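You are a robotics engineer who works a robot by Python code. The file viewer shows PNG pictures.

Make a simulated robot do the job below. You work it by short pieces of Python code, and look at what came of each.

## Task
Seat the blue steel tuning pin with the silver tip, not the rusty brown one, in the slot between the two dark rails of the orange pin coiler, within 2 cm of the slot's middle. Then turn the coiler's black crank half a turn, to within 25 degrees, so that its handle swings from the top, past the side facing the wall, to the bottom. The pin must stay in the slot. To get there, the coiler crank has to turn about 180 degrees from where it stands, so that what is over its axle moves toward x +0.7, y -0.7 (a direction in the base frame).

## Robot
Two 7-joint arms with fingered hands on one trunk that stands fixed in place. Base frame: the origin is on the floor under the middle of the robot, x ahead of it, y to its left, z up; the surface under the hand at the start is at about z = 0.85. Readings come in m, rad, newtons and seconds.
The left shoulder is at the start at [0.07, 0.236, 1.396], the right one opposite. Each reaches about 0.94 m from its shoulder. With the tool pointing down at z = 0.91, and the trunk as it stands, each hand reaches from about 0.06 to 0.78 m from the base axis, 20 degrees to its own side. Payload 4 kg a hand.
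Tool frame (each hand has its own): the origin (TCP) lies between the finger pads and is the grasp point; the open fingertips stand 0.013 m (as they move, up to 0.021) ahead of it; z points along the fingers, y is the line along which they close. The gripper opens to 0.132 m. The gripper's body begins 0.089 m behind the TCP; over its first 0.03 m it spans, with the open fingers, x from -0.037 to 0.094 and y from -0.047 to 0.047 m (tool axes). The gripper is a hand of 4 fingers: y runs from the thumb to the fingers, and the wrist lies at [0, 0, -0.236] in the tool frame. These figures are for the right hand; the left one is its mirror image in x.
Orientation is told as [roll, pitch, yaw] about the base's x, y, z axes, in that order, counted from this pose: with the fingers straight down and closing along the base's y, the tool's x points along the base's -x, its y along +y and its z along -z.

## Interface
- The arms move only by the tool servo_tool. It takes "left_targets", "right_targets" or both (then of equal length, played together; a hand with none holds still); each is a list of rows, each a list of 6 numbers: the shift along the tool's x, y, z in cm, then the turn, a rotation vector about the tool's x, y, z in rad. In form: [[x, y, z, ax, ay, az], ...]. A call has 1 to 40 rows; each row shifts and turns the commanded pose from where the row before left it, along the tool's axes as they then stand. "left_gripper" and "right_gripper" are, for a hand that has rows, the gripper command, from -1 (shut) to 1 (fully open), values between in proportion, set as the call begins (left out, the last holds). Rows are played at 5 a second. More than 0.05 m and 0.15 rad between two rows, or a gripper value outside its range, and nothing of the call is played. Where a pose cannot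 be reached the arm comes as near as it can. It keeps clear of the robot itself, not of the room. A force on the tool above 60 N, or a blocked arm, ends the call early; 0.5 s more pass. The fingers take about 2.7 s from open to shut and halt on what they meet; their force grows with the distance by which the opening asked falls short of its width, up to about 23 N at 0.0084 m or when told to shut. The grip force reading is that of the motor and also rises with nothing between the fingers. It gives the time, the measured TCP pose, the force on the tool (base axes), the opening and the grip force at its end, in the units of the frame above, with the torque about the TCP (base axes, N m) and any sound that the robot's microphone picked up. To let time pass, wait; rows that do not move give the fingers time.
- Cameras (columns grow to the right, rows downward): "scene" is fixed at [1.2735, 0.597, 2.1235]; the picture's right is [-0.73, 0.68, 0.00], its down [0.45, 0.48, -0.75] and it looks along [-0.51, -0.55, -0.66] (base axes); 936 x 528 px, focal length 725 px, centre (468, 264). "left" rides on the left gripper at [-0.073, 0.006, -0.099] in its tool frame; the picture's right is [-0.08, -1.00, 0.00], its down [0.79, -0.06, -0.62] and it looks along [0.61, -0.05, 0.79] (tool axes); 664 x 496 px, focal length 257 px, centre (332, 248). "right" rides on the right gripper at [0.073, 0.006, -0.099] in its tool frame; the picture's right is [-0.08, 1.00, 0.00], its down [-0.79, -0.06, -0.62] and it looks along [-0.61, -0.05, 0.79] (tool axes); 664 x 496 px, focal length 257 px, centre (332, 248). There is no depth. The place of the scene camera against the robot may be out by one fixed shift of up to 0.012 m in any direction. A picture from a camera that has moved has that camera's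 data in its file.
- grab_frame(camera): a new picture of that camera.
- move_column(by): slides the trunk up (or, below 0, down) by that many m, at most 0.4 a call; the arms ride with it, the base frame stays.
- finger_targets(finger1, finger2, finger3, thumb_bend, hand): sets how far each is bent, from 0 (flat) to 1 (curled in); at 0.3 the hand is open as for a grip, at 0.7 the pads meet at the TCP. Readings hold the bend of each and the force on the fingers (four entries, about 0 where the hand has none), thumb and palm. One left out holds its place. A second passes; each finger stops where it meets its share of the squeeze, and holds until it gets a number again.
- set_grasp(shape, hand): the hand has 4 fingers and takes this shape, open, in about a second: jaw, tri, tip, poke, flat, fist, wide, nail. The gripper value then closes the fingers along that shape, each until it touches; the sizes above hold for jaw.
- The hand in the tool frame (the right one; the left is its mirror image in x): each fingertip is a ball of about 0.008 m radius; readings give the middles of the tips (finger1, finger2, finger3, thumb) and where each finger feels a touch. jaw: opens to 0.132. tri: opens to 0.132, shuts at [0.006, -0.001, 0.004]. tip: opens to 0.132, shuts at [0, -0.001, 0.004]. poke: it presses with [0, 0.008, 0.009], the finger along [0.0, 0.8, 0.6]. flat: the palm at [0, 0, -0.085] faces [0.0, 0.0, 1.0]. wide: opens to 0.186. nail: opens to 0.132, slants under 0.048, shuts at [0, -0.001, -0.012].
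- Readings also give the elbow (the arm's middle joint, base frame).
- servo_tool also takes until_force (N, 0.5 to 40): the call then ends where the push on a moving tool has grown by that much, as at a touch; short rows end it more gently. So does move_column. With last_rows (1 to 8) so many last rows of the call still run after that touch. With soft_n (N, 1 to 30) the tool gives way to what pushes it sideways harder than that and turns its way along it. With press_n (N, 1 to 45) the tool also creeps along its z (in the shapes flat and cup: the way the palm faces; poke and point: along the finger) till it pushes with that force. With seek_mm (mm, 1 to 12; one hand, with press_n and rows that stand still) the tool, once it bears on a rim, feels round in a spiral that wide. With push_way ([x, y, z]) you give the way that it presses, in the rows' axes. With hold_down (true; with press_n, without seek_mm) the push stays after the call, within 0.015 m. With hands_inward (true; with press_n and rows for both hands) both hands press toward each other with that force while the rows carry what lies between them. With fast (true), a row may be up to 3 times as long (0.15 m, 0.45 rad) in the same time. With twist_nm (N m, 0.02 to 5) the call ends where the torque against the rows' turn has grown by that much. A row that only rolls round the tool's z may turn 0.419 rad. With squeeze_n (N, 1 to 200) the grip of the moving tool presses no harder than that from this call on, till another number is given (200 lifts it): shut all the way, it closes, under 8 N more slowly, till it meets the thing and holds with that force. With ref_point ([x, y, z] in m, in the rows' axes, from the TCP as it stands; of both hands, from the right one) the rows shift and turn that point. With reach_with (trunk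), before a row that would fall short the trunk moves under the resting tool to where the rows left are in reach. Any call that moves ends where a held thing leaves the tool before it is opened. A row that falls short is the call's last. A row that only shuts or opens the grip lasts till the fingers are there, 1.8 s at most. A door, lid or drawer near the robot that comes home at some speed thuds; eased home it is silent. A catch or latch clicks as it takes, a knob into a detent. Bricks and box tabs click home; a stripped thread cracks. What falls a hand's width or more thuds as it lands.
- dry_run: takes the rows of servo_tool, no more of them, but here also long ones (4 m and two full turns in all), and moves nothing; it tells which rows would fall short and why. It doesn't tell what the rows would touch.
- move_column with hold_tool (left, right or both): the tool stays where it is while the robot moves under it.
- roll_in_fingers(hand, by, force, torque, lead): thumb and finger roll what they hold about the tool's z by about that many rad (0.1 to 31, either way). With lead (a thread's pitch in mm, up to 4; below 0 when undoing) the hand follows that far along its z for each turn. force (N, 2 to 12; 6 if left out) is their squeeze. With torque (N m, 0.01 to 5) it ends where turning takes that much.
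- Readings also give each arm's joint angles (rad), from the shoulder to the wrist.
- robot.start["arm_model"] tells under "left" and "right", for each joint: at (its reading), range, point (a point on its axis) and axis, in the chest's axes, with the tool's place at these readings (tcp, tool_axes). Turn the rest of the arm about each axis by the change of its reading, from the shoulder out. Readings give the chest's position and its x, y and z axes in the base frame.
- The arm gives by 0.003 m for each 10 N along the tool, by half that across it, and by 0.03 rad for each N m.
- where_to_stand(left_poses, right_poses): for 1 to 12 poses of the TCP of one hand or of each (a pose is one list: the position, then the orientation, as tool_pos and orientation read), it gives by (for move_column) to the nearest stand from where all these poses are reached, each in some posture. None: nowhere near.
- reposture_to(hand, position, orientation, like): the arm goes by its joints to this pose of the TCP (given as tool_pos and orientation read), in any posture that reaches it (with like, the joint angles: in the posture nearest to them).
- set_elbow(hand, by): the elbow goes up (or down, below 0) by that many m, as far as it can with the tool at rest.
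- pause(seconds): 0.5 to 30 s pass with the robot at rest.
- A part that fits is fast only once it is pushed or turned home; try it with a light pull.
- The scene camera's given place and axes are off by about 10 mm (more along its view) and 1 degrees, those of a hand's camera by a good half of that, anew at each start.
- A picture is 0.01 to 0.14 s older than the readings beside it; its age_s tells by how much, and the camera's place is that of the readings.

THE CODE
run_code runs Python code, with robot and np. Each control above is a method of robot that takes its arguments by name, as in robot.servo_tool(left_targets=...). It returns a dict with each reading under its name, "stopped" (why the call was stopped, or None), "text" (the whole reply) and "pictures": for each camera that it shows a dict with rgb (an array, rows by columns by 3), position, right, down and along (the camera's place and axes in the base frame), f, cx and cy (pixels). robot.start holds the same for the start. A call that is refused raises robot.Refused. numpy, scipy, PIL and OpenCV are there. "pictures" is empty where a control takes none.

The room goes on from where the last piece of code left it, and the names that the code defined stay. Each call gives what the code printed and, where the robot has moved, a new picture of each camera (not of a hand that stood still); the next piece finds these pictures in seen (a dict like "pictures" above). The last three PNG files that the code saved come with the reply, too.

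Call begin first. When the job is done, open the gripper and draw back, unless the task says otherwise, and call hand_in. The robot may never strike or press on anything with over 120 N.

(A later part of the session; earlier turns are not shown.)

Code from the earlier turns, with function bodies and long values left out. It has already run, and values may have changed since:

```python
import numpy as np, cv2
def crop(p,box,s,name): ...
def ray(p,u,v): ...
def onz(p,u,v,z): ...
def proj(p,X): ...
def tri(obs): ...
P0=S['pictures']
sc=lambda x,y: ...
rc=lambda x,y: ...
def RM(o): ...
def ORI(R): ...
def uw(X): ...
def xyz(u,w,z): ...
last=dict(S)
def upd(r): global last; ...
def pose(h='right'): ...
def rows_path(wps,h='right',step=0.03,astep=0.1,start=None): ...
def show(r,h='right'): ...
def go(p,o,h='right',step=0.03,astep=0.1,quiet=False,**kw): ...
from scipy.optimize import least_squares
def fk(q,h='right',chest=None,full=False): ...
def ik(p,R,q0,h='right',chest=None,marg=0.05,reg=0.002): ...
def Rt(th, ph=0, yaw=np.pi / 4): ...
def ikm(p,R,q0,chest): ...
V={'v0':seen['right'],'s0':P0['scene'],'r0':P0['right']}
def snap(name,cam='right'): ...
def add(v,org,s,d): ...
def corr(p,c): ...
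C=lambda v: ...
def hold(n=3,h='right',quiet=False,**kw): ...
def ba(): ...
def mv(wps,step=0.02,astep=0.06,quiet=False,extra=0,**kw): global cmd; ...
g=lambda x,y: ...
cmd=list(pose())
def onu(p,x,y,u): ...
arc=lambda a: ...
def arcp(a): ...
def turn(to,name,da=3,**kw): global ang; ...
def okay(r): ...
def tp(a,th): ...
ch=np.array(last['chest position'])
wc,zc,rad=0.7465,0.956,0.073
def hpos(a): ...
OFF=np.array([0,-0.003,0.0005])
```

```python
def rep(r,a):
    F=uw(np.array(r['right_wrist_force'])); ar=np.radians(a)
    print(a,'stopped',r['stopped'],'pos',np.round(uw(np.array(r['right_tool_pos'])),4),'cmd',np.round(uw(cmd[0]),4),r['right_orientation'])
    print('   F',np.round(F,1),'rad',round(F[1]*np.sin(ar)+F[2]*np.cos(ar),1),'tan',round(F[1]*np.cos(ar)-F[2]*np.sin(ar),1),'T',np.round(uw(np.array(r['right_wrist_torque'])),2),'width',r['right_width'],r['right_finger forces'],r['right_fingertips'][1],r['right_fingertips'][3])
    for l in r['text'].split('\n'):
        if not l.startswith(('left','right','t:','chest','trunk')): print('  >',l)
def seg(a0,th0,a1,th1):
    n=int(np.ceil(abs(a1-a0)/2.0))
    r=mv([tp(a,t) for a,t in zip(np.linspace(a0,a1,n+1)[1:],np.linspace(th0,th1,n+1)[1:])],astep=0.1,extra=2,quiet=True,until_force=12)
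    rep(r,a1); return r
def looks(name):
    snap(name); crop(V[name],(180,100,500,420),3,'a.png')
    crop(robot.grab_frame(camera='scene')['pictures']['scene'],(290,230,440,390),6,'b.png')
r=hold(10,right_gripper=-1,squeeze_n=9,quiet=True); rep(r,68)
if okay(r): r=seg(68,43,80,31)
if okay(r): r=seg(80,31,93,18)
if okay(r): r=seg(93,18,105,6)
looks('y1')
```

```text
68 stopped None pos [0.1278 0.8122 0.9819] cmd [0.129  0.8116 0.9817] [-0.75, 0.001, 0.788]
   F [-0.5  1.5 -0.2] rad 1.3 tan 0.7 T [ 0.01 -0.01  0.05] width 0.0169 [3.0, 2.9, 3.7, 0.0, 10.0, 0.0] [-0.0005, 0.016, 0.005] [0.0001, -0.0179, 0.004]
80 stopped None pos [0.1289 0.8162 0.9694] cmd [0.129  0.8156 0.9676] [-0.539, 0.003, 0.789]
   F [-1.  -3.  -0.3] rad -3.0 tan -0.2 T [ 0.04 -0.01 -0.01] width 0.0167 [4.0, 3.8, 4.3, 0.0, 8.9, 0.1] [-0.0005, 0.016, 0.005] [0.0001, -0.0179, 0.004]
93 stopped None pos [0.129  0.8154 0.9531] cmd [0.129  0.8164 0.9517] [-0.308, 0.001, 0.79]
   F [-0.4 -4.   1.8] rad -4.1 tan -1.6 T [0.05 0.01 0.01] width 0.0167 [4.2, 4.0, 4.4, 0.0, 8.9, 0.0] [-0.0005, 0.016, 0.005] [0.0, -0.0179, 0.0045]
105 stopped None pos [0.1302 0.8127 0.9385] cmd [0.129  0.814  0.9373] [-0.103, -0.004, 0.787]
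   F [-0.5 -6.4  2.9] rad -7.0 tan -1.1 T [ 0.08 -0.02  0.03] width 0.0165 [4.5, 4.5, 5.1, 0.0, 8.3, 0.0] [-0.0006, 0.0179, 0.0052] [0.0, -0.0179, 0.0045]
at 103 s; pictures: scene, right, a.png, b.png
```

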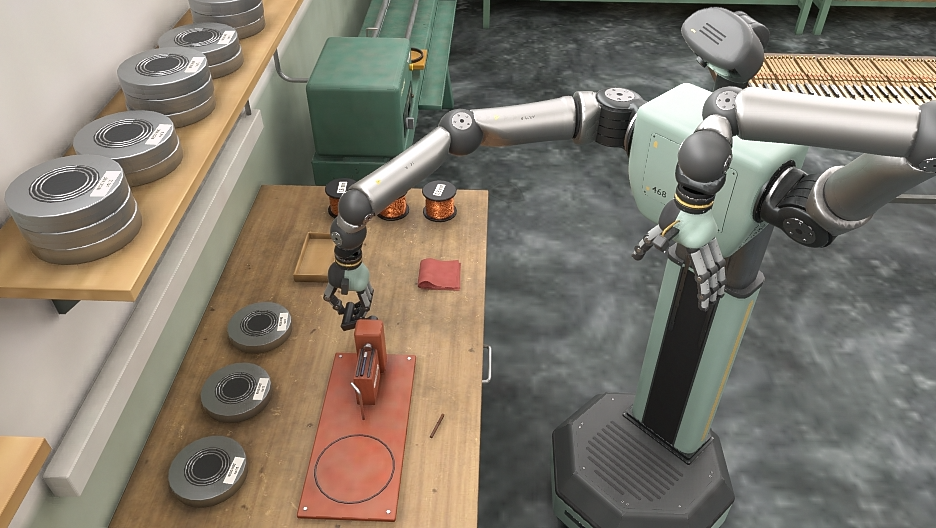

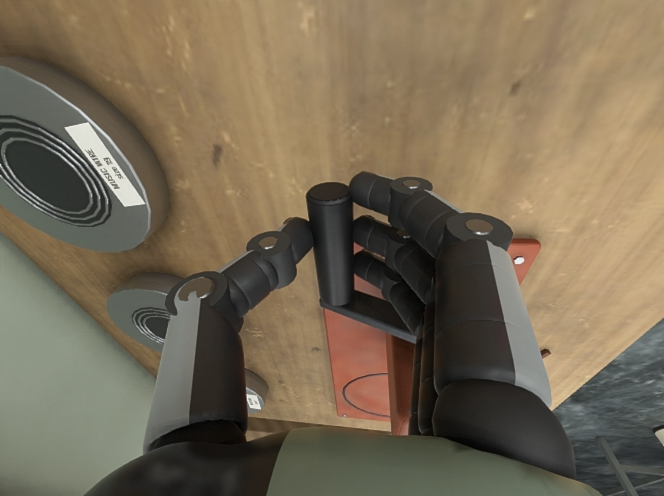

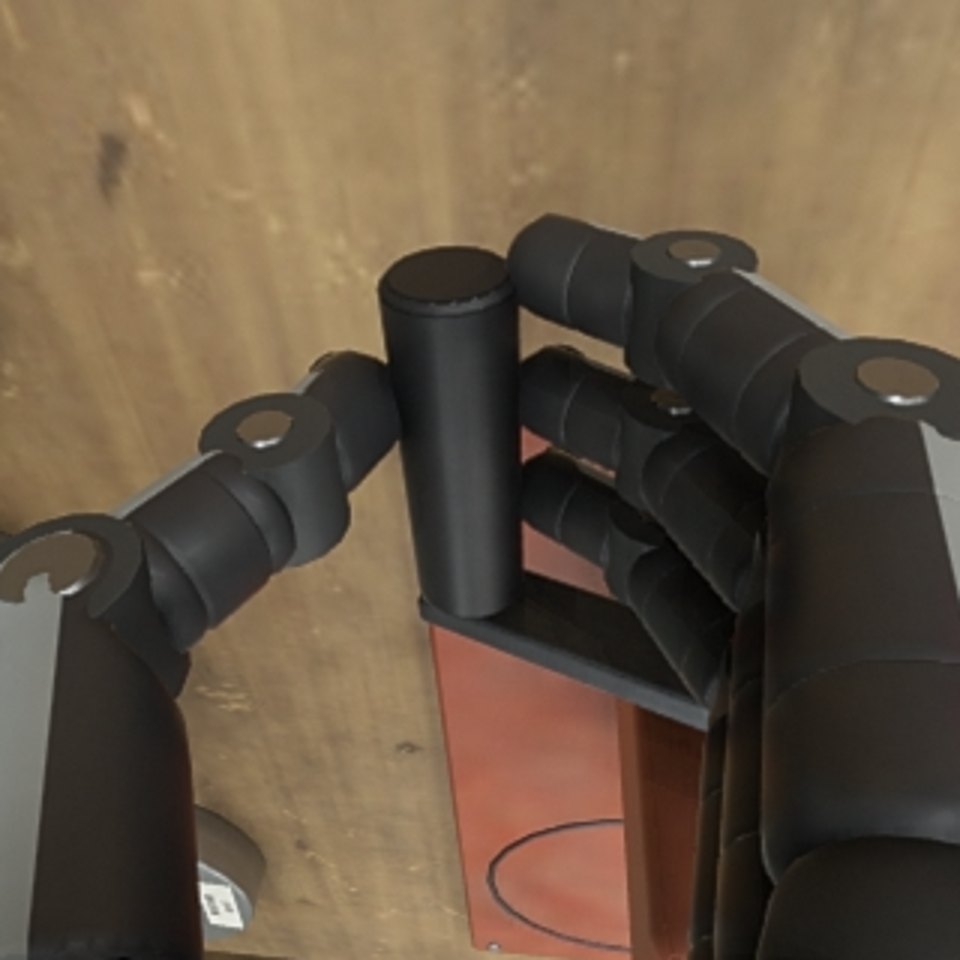

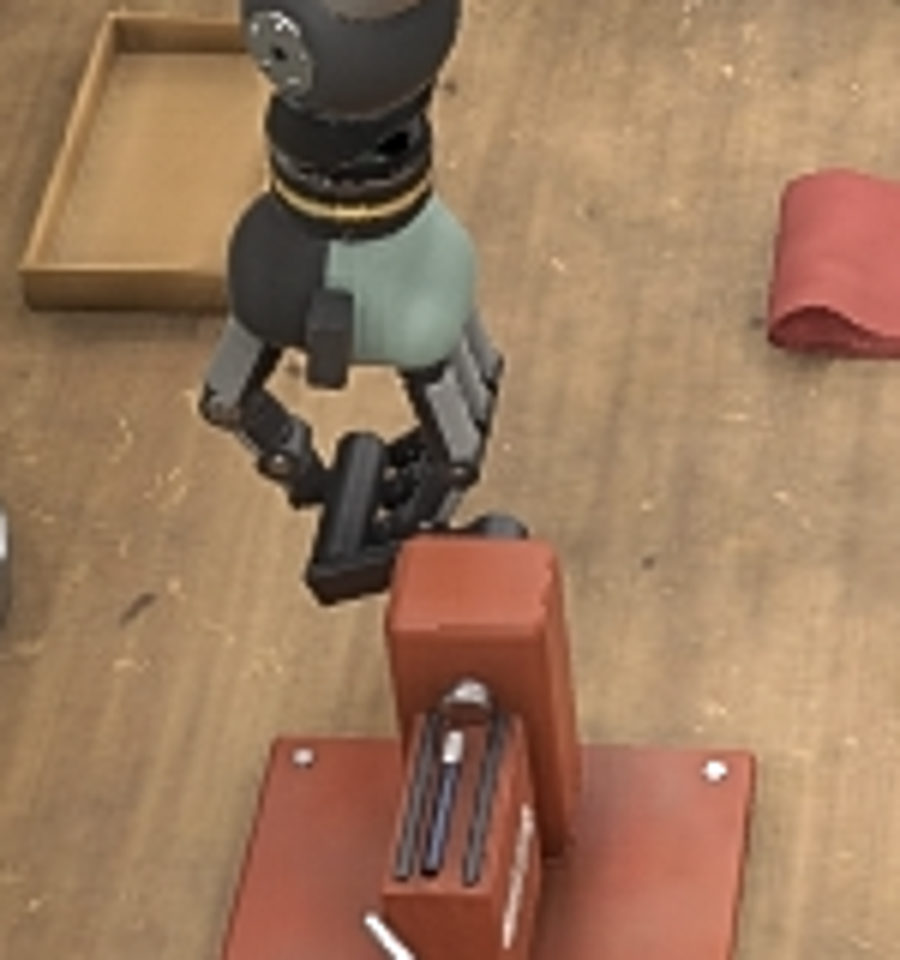

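```python
HP=[]
for n,xy in (('w7',(410,270)),('x2',(402,264)),('x60',(397,222)),('y0',(440,278)),('y1',(448,278))):
    X=uw(onu(C(n),180+xy[0]/3,100+xy[1]/3,0.1052)); HP.append(X[1:]); print(n,np.round(X,4))
HP=np.array(HP)
s=least_squares(lambda z:np.hypot(*(HP-z[:2]).T)-z[2],[0.746,0.958,0.072]); print(s.x,s.fun)
s2=least_squares(lambda z:np.hypot(*(HP-z[:2]).T)-0.07,[0.746,0.958]); print(s2.x,s2.fun)
wc,zc,rad=0.7455,0.959,0.070
a_now=np.degrees(np.arctan2(HP[-1][0]-wc,HP[-1][1]-zc)); print('a',a_now)
OFF=np.array([0,-0.0015,0.0005])
r=hold(6,right_gripper=-0.25,quiet=True)
r=mv([tp(a_now,20),tp(a_now,38)],step=0.005,astep=0.04,extra=2,until_force=5,quiet=True); rep(r,a_now)
looks('y2')
```

```text
w7 [0.1052 0.7475 1.0299]
x2 [0.1052 0.7835 1.0194]
x60 [0.1052 0.8123 0.9829]
y0 [0.1052 0.8128 0.9793]
y1 [0.1052 0.8097 0.9379]
[0.74838547 0.96328402 0.06647871] [ 1.30091977e-04 -2.94247416e-04  3.92617336e-04 -1.33700668e-04
 -9.47612197e-05]
[0.74492941 0.96082561] [-0.00088973  0.00012212  0.00090918  0.00030885 -0.0012685 ]
a 108.18377639376261
108.18377639376261 stopped None pos [0.1283 0.8127 0.9367] cmd [0.129  0.8105 0.9366] [-0.657, -0.003, 0.787]
   F [-1.  -0.4  0.9] rad -0.7 tan -0.7 T [ 0.01 -0.04 -0.03] width 0.0481 [0.0, 0.0, 0.0, 0.1, 0.0, 0.1] [-0.0006, 0.0325, 0.0051] [0.0005, -0.035, 0.0036]
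at 111 s; pictures: scene, right, a.png, b.png
```

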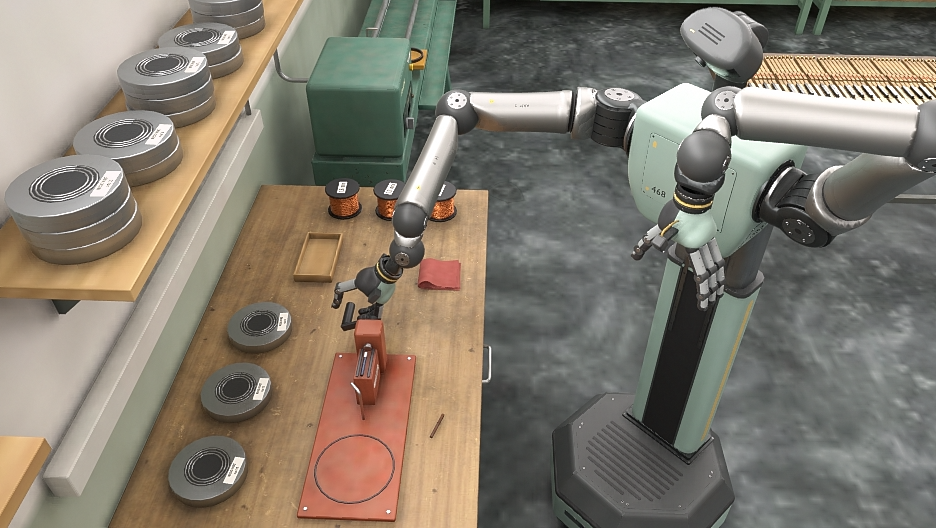

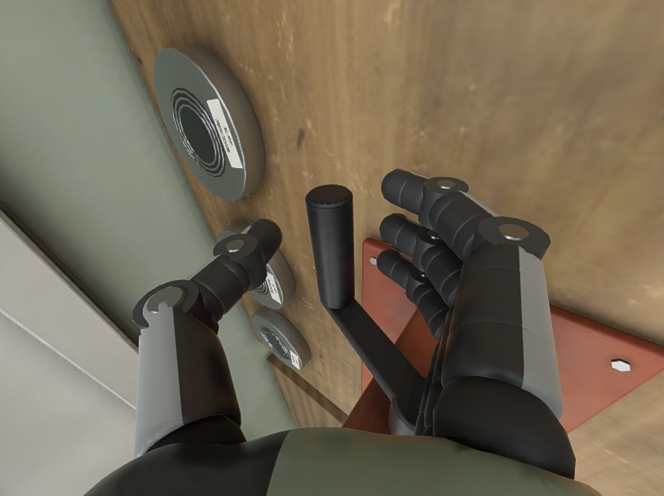

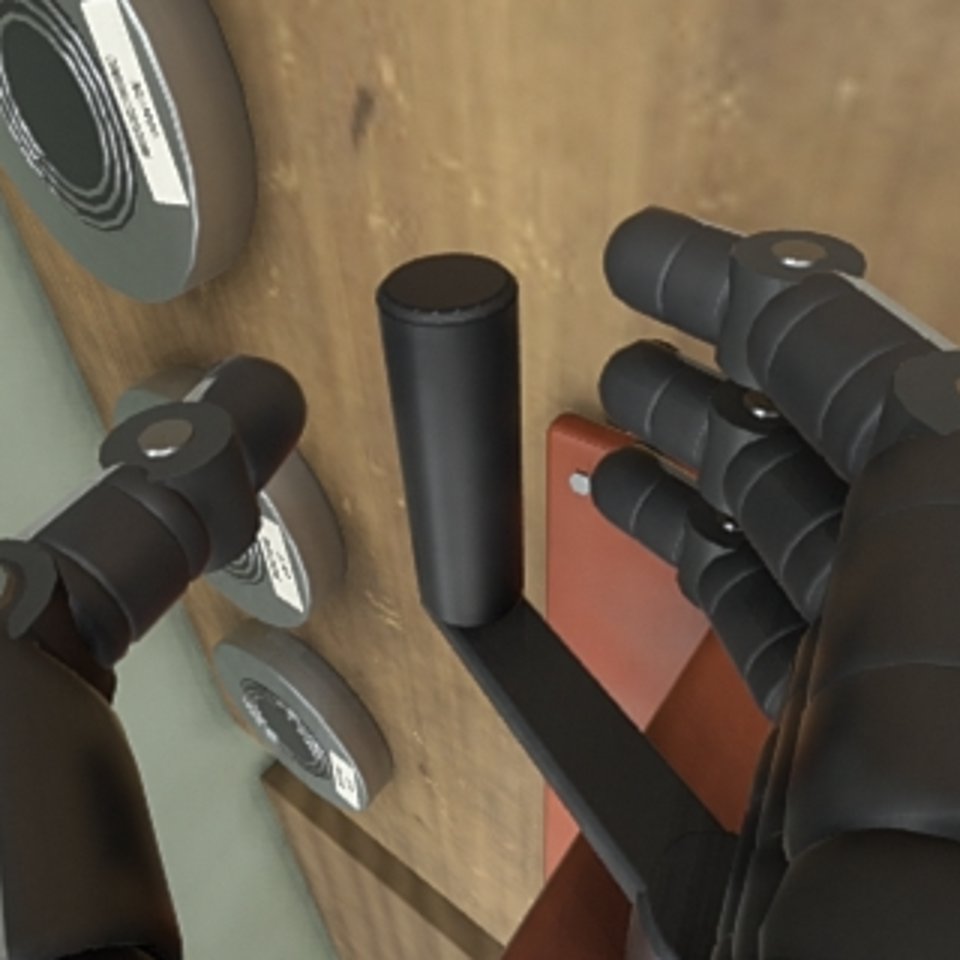

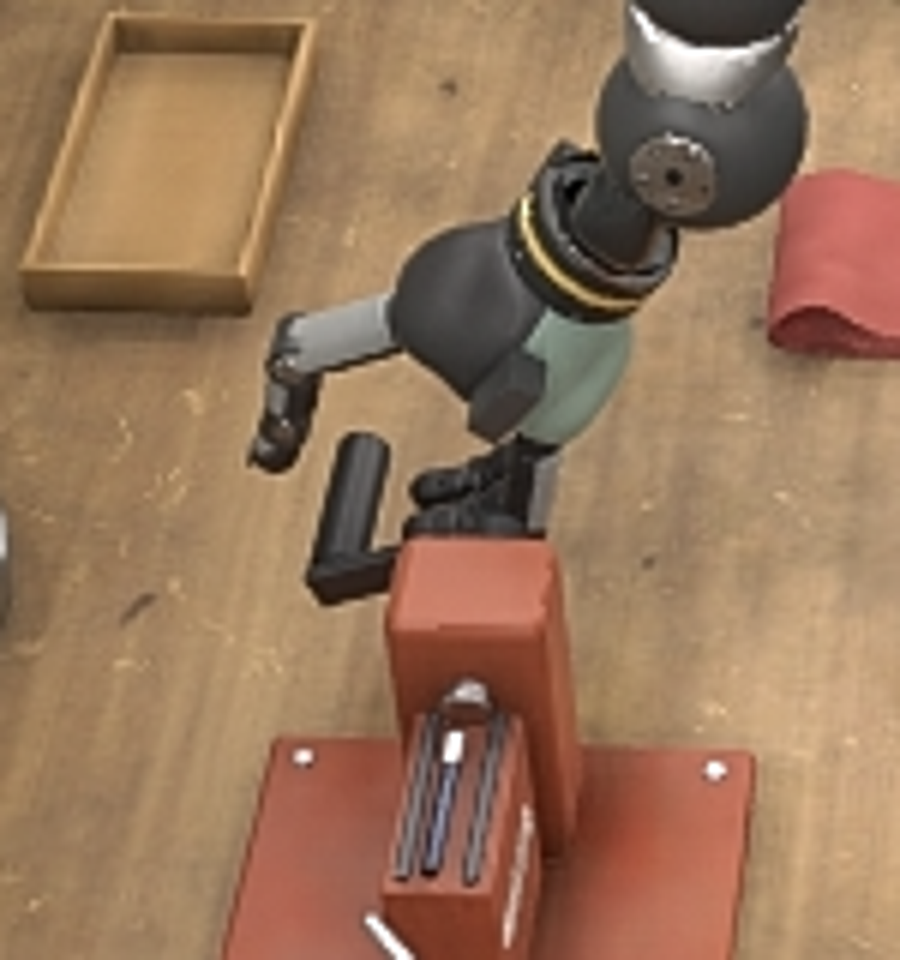

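```python
OFF=np.array([0,-0.0015,0.002]); wc,zc,rad=0.7450,0.9595,0.0695
r=mv([tp(108.5,38)],extra=1,quiet=True)
r=hold(10,right_gripper=-1,squeeze_n=9,quiet=True); rep(r,108.5)
if okay(r): r=seg(108.5,38,121,25.5)
if okay(r): r=seg(121,25.5,134,12.5)
if okay(r): r=seg(134,12.5,146,0.5)
looks('y3')
```

```text
108.5 stopped None pos [0.1283 0.8106 0.9378] cmd [0.129  0.8085 0.9381] [-0.656, -0.005, 0.788]
   F [-0.1  0.5  0.7] rad 0.2 tan -0.8 T [0.01 0.03 0.02] width 0.015 [3.9, 2.9, 3.6, 0.0, 10.4, 0.0] [0.0001, 0.017, 0.0056] [0.0002, -0.0176, 0.0042]
121 stopped None pos [0.1285 0.8029 0.9258] cmd [0.129  0.8024 0.9249] [-0.441, 0.0, 0.788]
   F [-0.1  1.   0.2] rad 0.7 tan -0.7 T [-0.01  0.02  0.01] width 0.0147 [3.9, 2.7, 3.7, 0.0, 10.7, 0.0] [0.0001, 0.017, 0.0056] [0.0002, -0.0176, 0.0042]
134 stopped None pos [0.129  0.7942 0.9134] cmd [0.129  0.7931 0.9128] [-0.215, 0.0, 0.786]
   F [-0.5 -0.2  1.3] rad -1.1 tan -0.8 T [ 0.06 -0.04 -0.02] width 0.0149 [3.6, 3.5, 3.8, 0.0, 10.7, 0.0] [0.0001, 0.017, 0.0056] [0.0002, -0.0176, 0.0042]
146 stopped None pos [0.1285 0.7851 0.905 ] cmd [0.129  0.7823 0.9039] [-0.007, 0.002, 0.788]
   F [ 1.3 -0.1  1.3] rad -1.2 tan -0.6 T [0.04 0.03 0.  ] width 0.015 [3.9, 3.6, 3.7, 0.0, 11.3, 0.1] [0.0001, 0.017, 0.0056] [0.0002, -0.0176, 0.0042]
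at 120 s; pictures: scene, right, a.png, b.png
```

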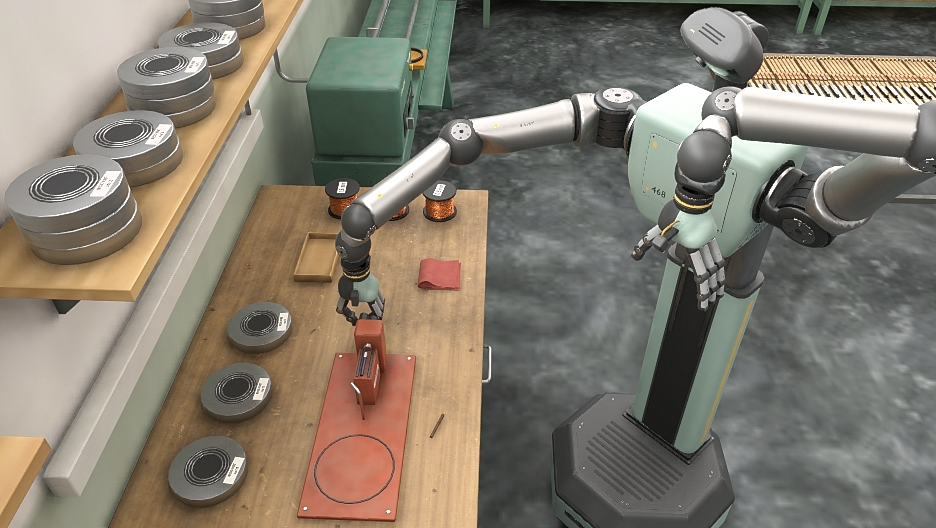

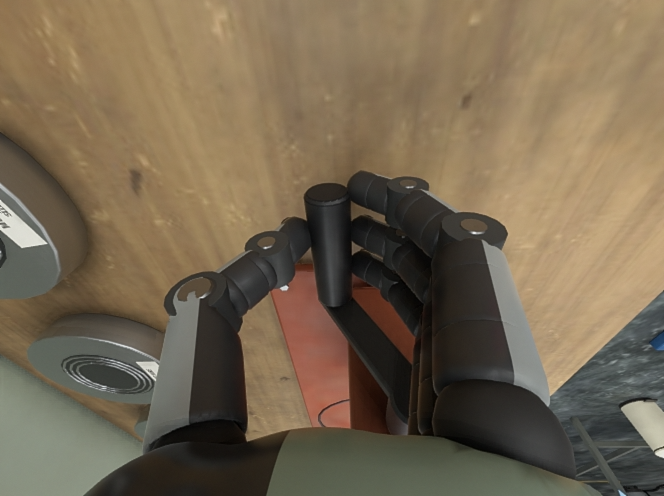

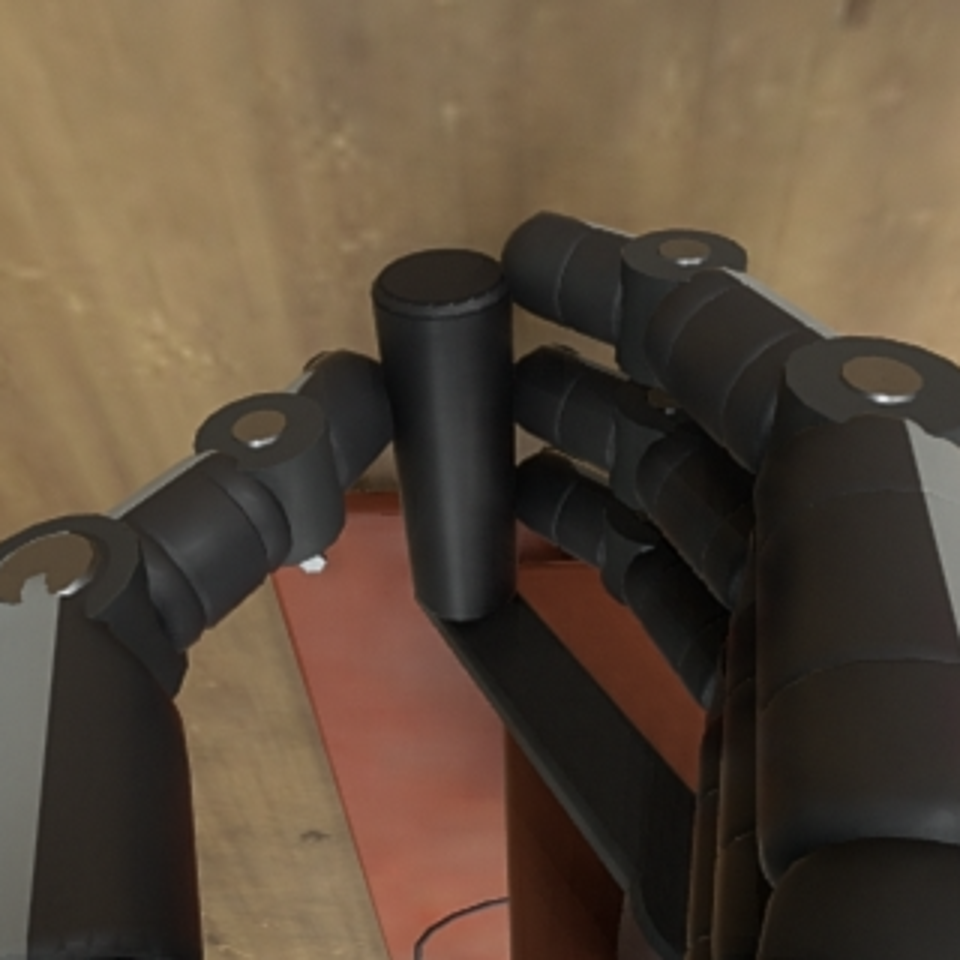

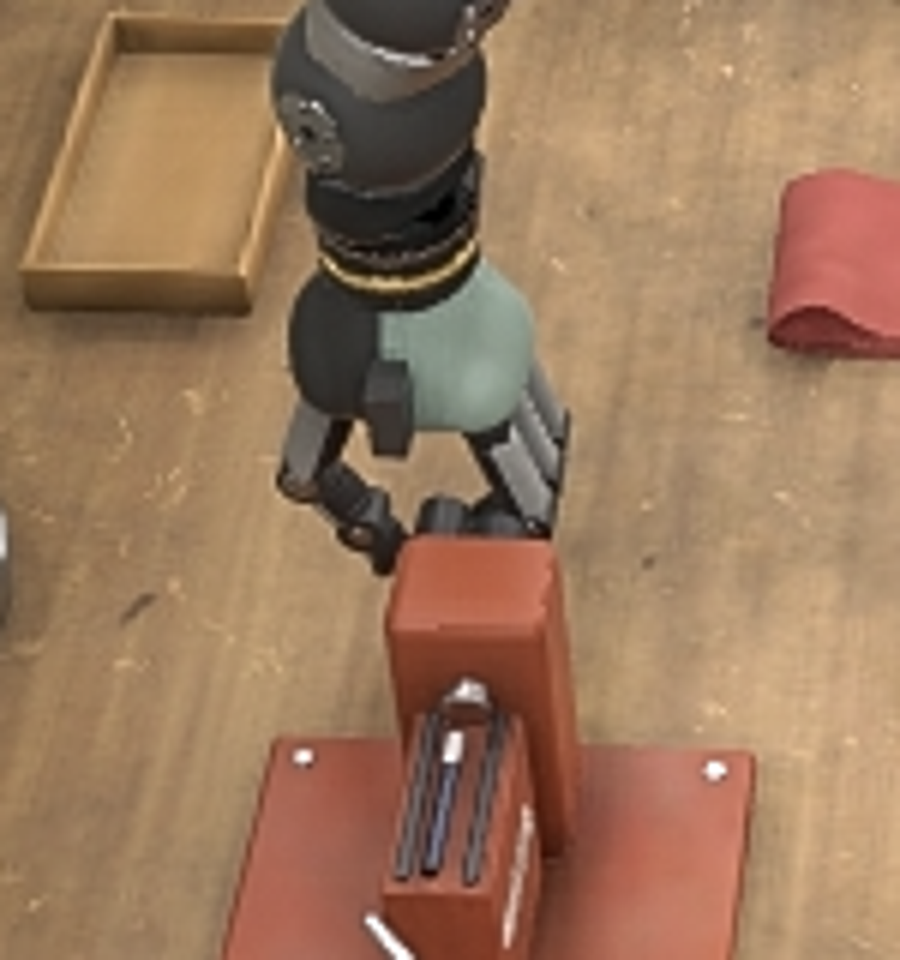

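```python
X=uw(onu(C('y3'),180+440/3,100+281/3,0.1052)); print(X,np.degrees(np.arctan2(X[1]-wc,X[2]-zc)))
r=hold(6,right_gripper=-0.3,quiet=True)
r=mv([tp(146,15),tp(146,29)],step=0.005,astep=0.04,extra=2,until_force=5,quiet=True); rep(r,146)
looks('y4')
print(robot.dry_run(right_targets=rows_path([tp(a,t) for a,t in zip(np.linspace(146,180,18)[1:],np.linspace(29,-5,18)[1:])],start=tuple(cmd)))['text'])
```

```text
[0.1052     0.78200649 0.90345437] 146.5635307677859
146 stopped None pos [0.1283 0.782  0.9023] cmd [0.129  0.7816 0.9029] [-0.502, 0.002, 0.784]
   F [0.4 0.8 0.1] rad 0.4 tan -0.8 T [-0.01 -0.02  0.  ] width 0.0462 [0.0, 0.0, 0.0, 0.0, 0.0, 0.0] [0.0005, 0.0312, 0.0048] [0.0005, -0.0336, 0.0026]
every row is in reach
right fingertips at the last pose, as now bent (base frame): [[0.58, -0.43, 0.889], [0.596, -0.414, 0.889], [0.612, -0.398, 0.888], [0.641, -0.459, 0.886]]
at 126 s; pictures: scene, right, a.png, b.png
```

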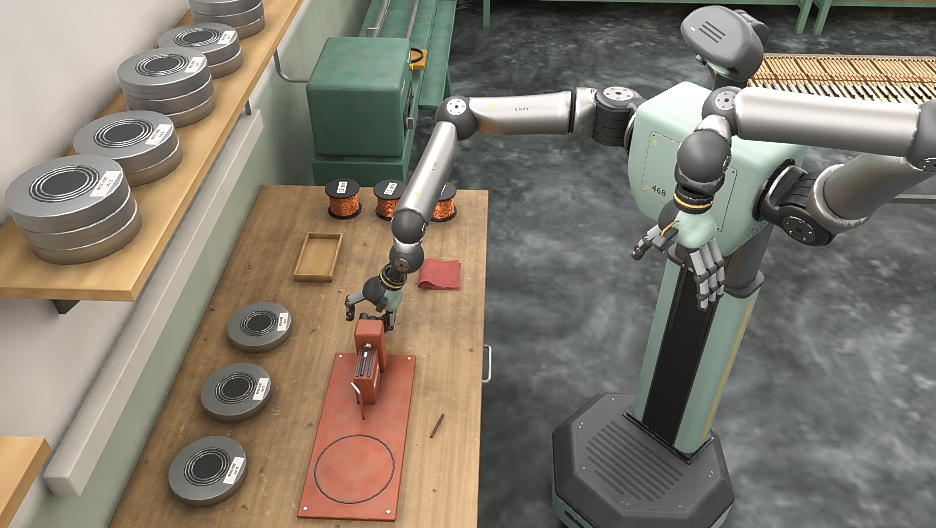

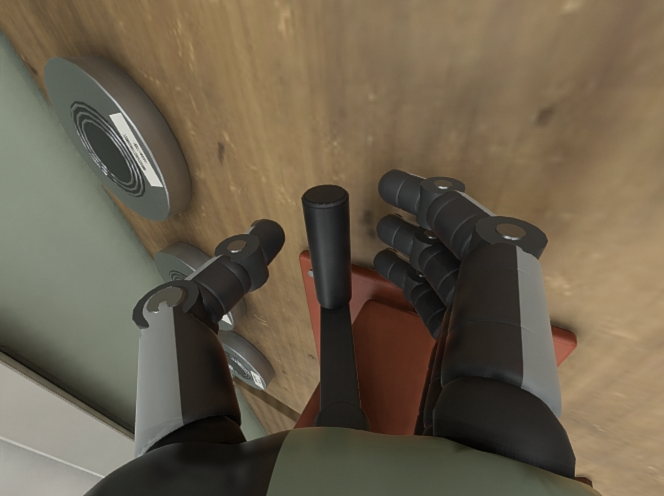

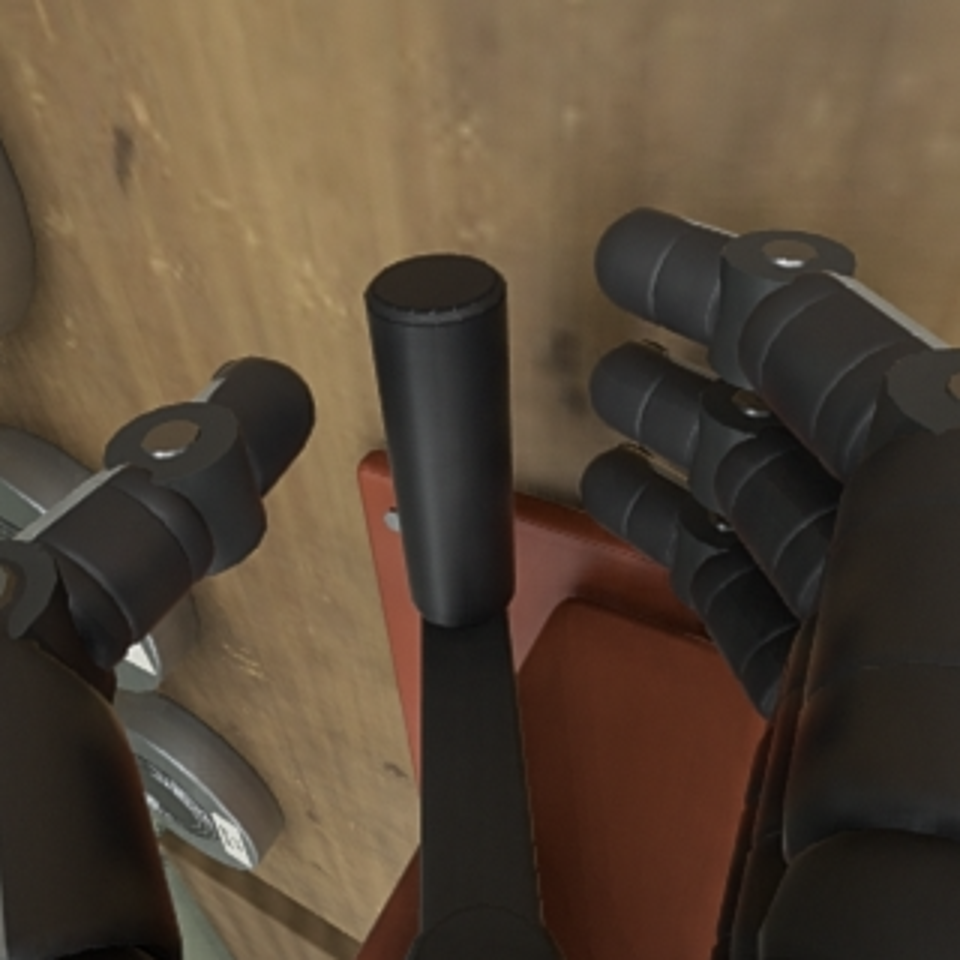

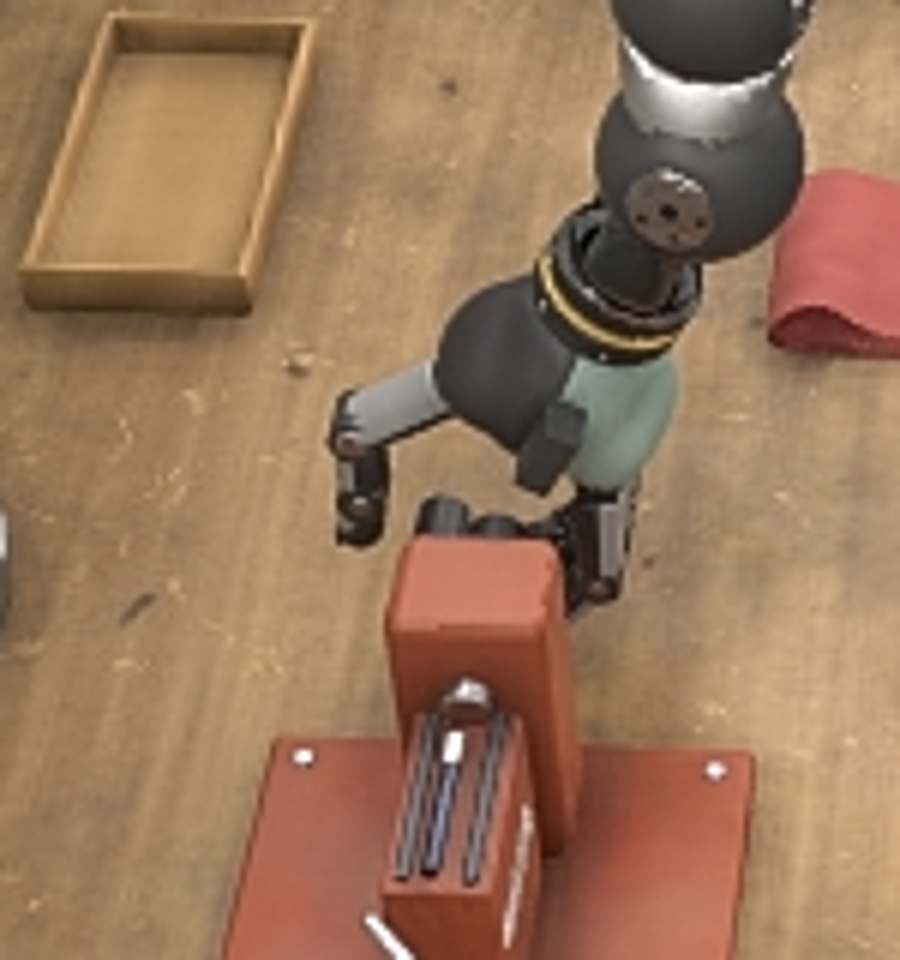

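```python
r=hold(10,right_gripper=-1,squeeze_n=9,quiet=True); rep(r,146)
if okay(r): r=seg(146,29,158,17)
if okay(r): r=seg(158,17,169,6)
if okay(r): r=seg(169,6,179.5,-4.5)
looks('y5')
```

```text
146 stopped None pos [0.1277 0.7819 0.9011] cmd [0.129  0.7816 0.9029] [-0.498, 0.001, 0.785]
   F [ 0.6 -1.1  0.5] rad -1.0 tan 0.7 T [-0.01  0.03  0.05] width 0.0182 [2.6, 2.7, 3.7, 0.1, 7.4, 0.0] [0.0001, 0.0147, 0.0051] [-0.0005, -0.0181, 0.0028]
158 stopped None pos [0.1281 0.77   0.8961] cmd [0.129  0.769  0.8965] [-0.294, 0.0, 0.787]
   F [ 0.4 -0.4 -0.7] rad 0.5 tan 0.6 T [-0.01  0.    0.04] width 0.0182 [2.6, 2.5, 3.8, 0.0, 8.3, 0.0] [0.0001, 0.0147, 0.0051] [-0.0005, -0.0181, 0.0028]
169 stopped None pos [0.1297 0.7583 0.8931] cmd [0.129  0.7566 0.8931] [-0.105, 0.003, 0.791]
   F [-0.4  1.4 -0.3] rad 0.6 tan -1.3 T [-0.05  0.02  0.01] width 0.0182 [2.4, 2.2, 3.4, 0.1, 9.2, 0.1] [0.0001, 0.0147, 0.0051] [-0.0005, -0.0181, 0.0028]
179.5 stopped None pos [0.1288 0.7437 0.8905] cmd [0.129  0.7443 0.8921] [0.082, 0.003, 0.789]
   F [1.1 2.5 0.4] rad -0.4 tan -2.5 T [-0.03  0.01  0.02] width 0.0182 [2.3, 2.3, 3.3, 0.0, 9.3, 0.0] [0.0001, 0.0147, 0.0051] [-0.0005, -0.0181, 0.0028]
at 135 s; pictures: scene, right, a.png, b.png
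```

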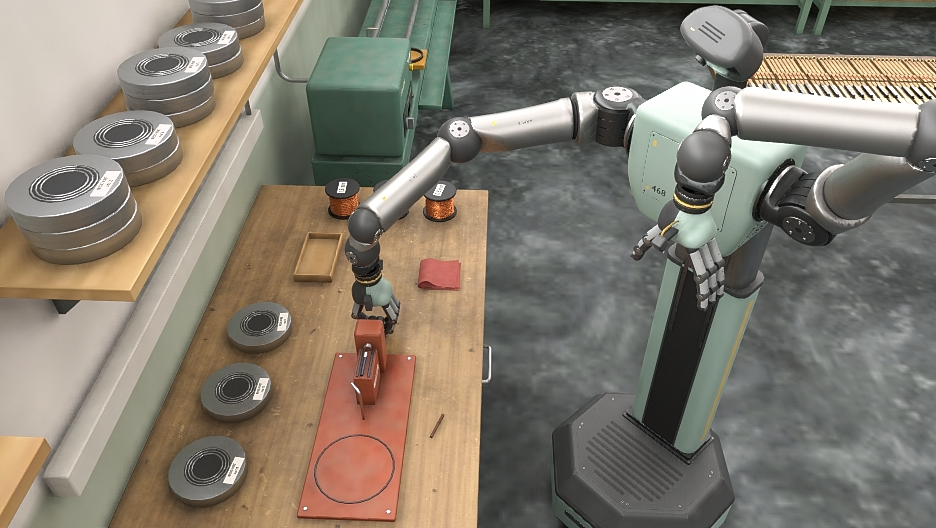

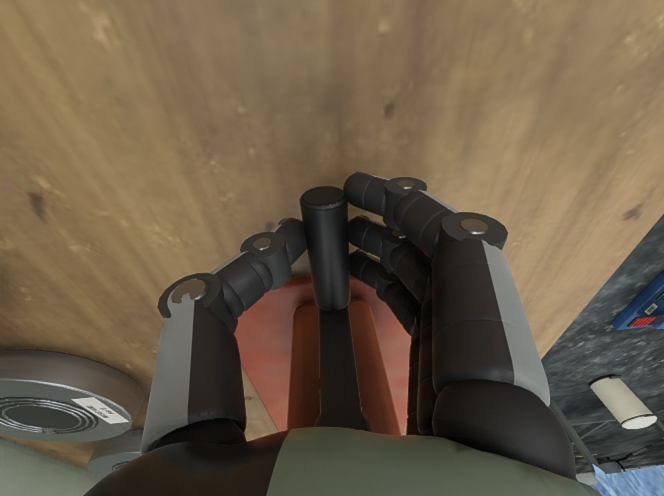

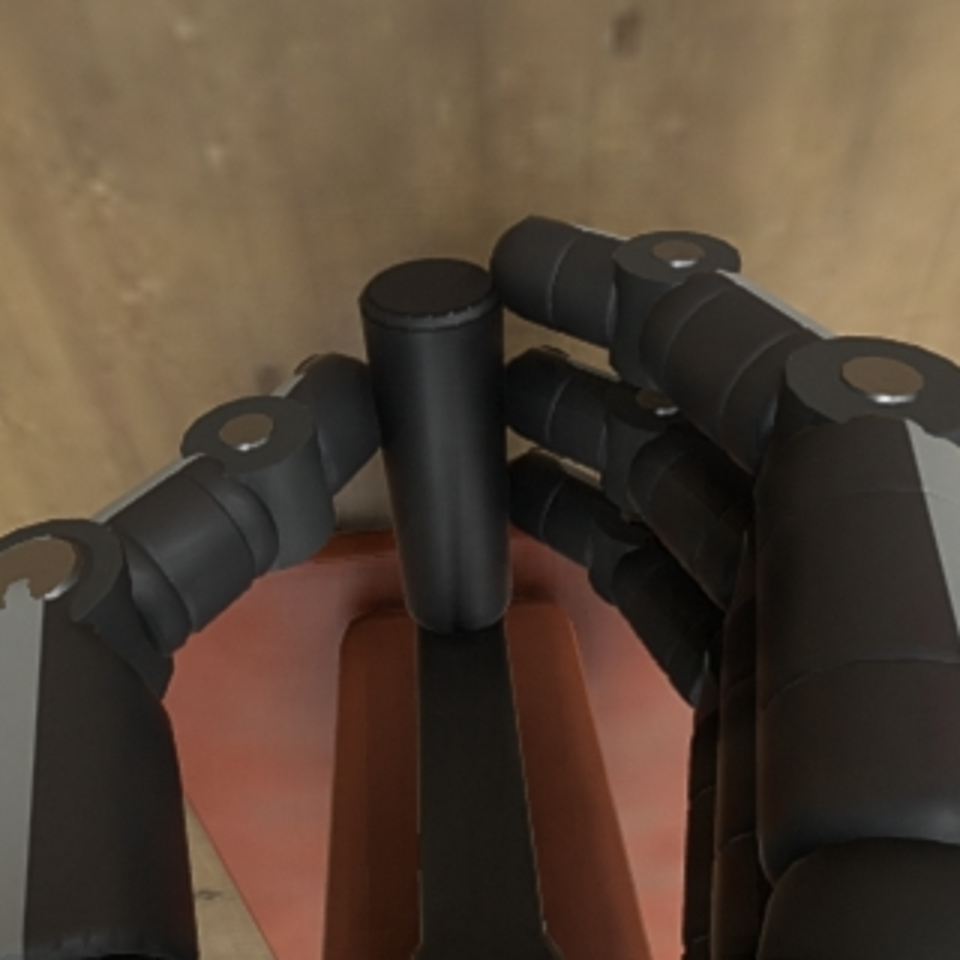

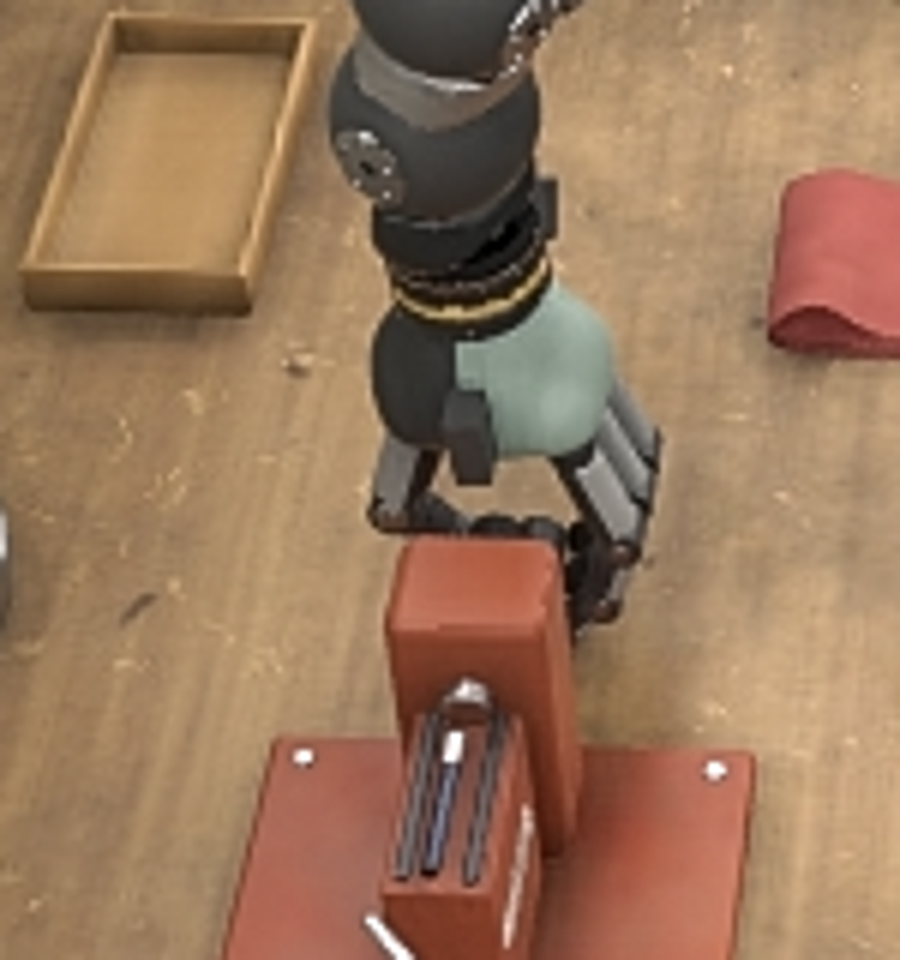

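```python
r=hold(7,right_gripper=-0.1,quiet=True); rep(r,180)
r=mv([(xyz(0.105,0.745,0.905),Rt(0)),(xyz(0.07,0.745,0.95),Rt(0))],step=0.008,until_force=5,quiet=True); rep(r,180)
r=mv([(xyz(0.04,0.745,1.0),Rt(0))],right_gripper=1,extra=6,quiet=True); snap('z1')
crop(V['z1'],(220,200,460,430),4,'a.png')
r=mv([(xyz(0.08,0.72,1.08),Rt(5)),(xyz(0.305,0.72,1.08),Rt(12))],extra=2,quiet=True); snap('z2')
crop(V['z2'],(230,40,430,240),5,'b.png')
```

```text
180 stopped None pos [0.1276 0.7459 0.8906] cmd [0.129  0.7443 0.8921] [0.082, 0.004, 0.789]
   F [0.4 0.  0.2] rad -0.2 tan -0.0 T [0.04 0.   0.  ] width 0.0586 [0.1, 0.0, 0.0, 0.0, 0.0, 0.0] [0.0009, 0.0375, 0.005] [0.0001, -0.0392, 0.0026]
180 stopped None pos [0.0681 0.7455 0.9495] cmd [0.07  0.745 0.95 ] [0.005, 0.001, 0.784]
   F [-0.3  1.  -0.5] rad 0.5 tan -1.0 T [ 0.02 -0.02 -0.01] width 0.0586 [0.1, 0.1, 0.0, 0.0, 0.0, 0.0] [0.0009, 0.0375, 0.005] [0.0001, -0.0392, 0.0026]
at 148 s; pictures: scene, right, a.png, b.png
```

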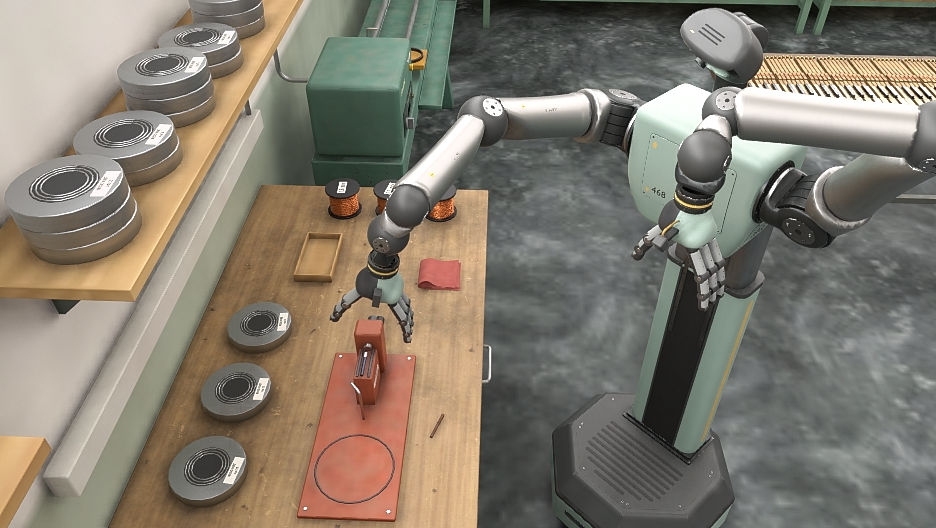

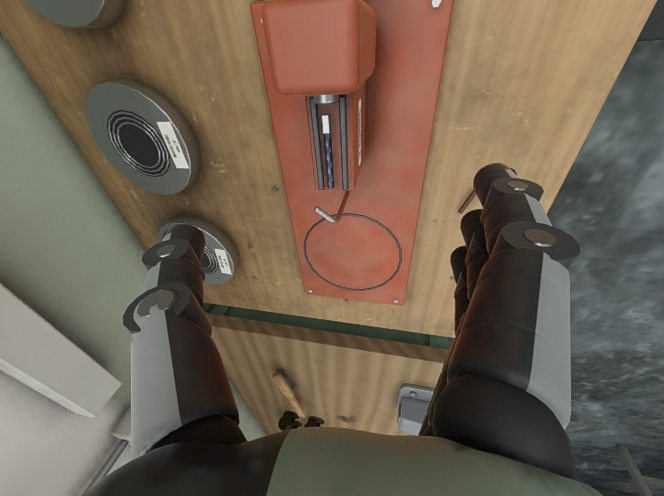

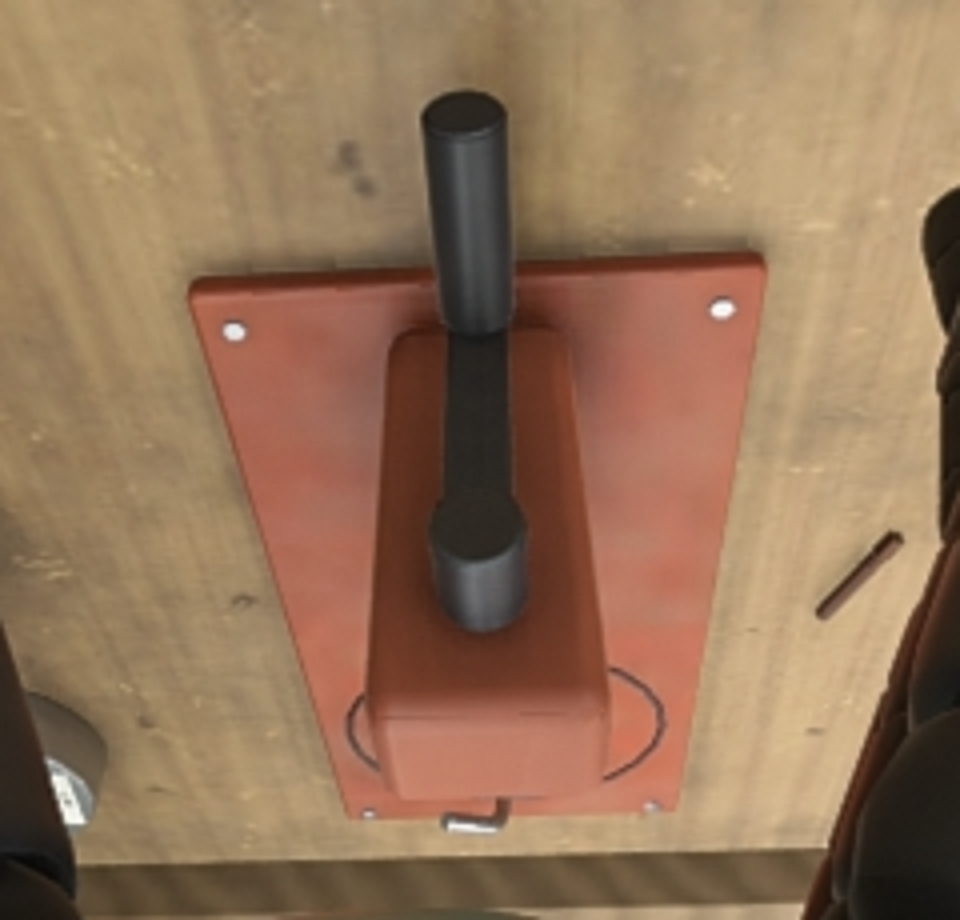

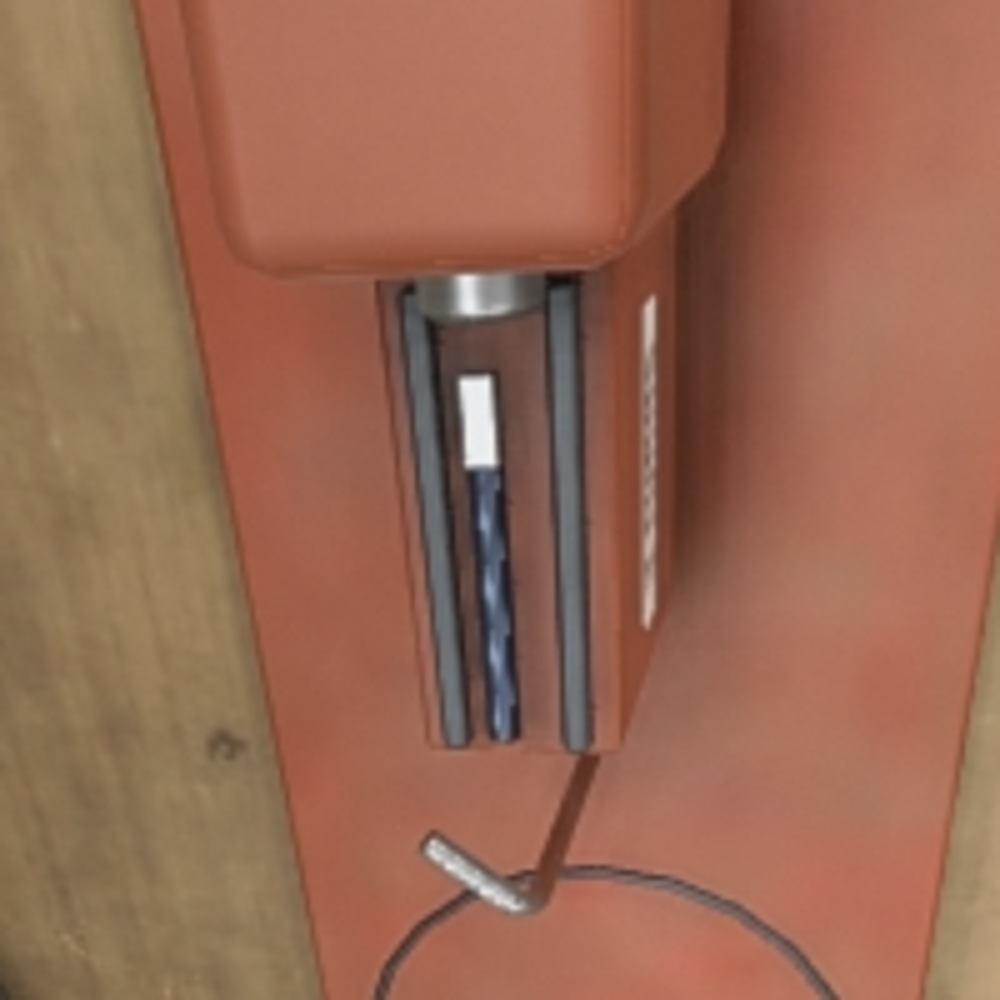

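```python
h=uw(onu(C('z1'),220+465/4,200+114/4,0.1052)); hb=uw(onu(C('z1'),220+478/4,200+525/4,0.177))
print('handle',h,'hub',hb,'angle',np.degrees(np.arctan2(h[1]-hb[1],h[2]-hb[2]))%360)
c=C('z2'); g=lambda x,y,z:uw(onz(c,230+x/5,40+y/5,z))
pin=(g(477,375,0.957)+g(506,740,0.956))/2
slot=(g(414,290,0.953)+g(457,745,0.953)+g(563,285,0.953)+g(578,748,0.953))/4
print('pin',pin,'slot',slot,'off',(pin-slot)[:2])
r=mv([(xyz(0.25,0.62,1.15),Rt(5)),(xyz(0.17,0.55,1.17),Rt(0))],extra=2)
r=upd(robot.pause(seconds=2))
sc1=robot.grab_frame(camera='scene')['pictures']['scene']
a=P0['scene']['rgb'][170:528,150:500];b=sc1['rgb'][170:528,150:500]
crop(np.hstack([a,b]),(0,0,700,358),2,'a.png')
```

```text
handle [0.1052    0.7441437 0.8891881] hub [0.177      0.74617837 0.95806366] angle 181.6920892391383
pin [0.30305968 0.74808321 0.9565    ] slot [0.29861174 0.7465374  0.953     ] off [0.00444794 0.00154581]
t 151.0 stopped None
  tool_pos [0.509, -0.2707, 1.1697]
  orientation [0.0, -0.002, 0.785]
  wrist_force [-0.2, -0.4, -0.5]
  wrist_torque [-0.02, 0.01, -0.01]
  width 0.1318
  grasp_force 0.0
  finger forces [0.0, 0.1, 0.1, 0.1, 0.1, 0.1]
  fingertips [[0.0227, 0.0736, 0.0055], [0.0008, 0.0737, 0.0058], [-0.0234, 0.0737, 0.0065], [-0.0004, -0.076, 0.0027]]
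  joint angles [2.393, 0.721, -2.236, 1.864, -1.337, 0.538, 0.218]
  elbow [0.2718, -0.4496, 1.5144]
  uwz [0.1685 0.5513 1.1697] chest [0.0046, -0.001, 1.3243]
  > right joints allow a turn about the tool's z of: [2.793, -3.316]
at 153 s; pictures: scene, right, a.png
```

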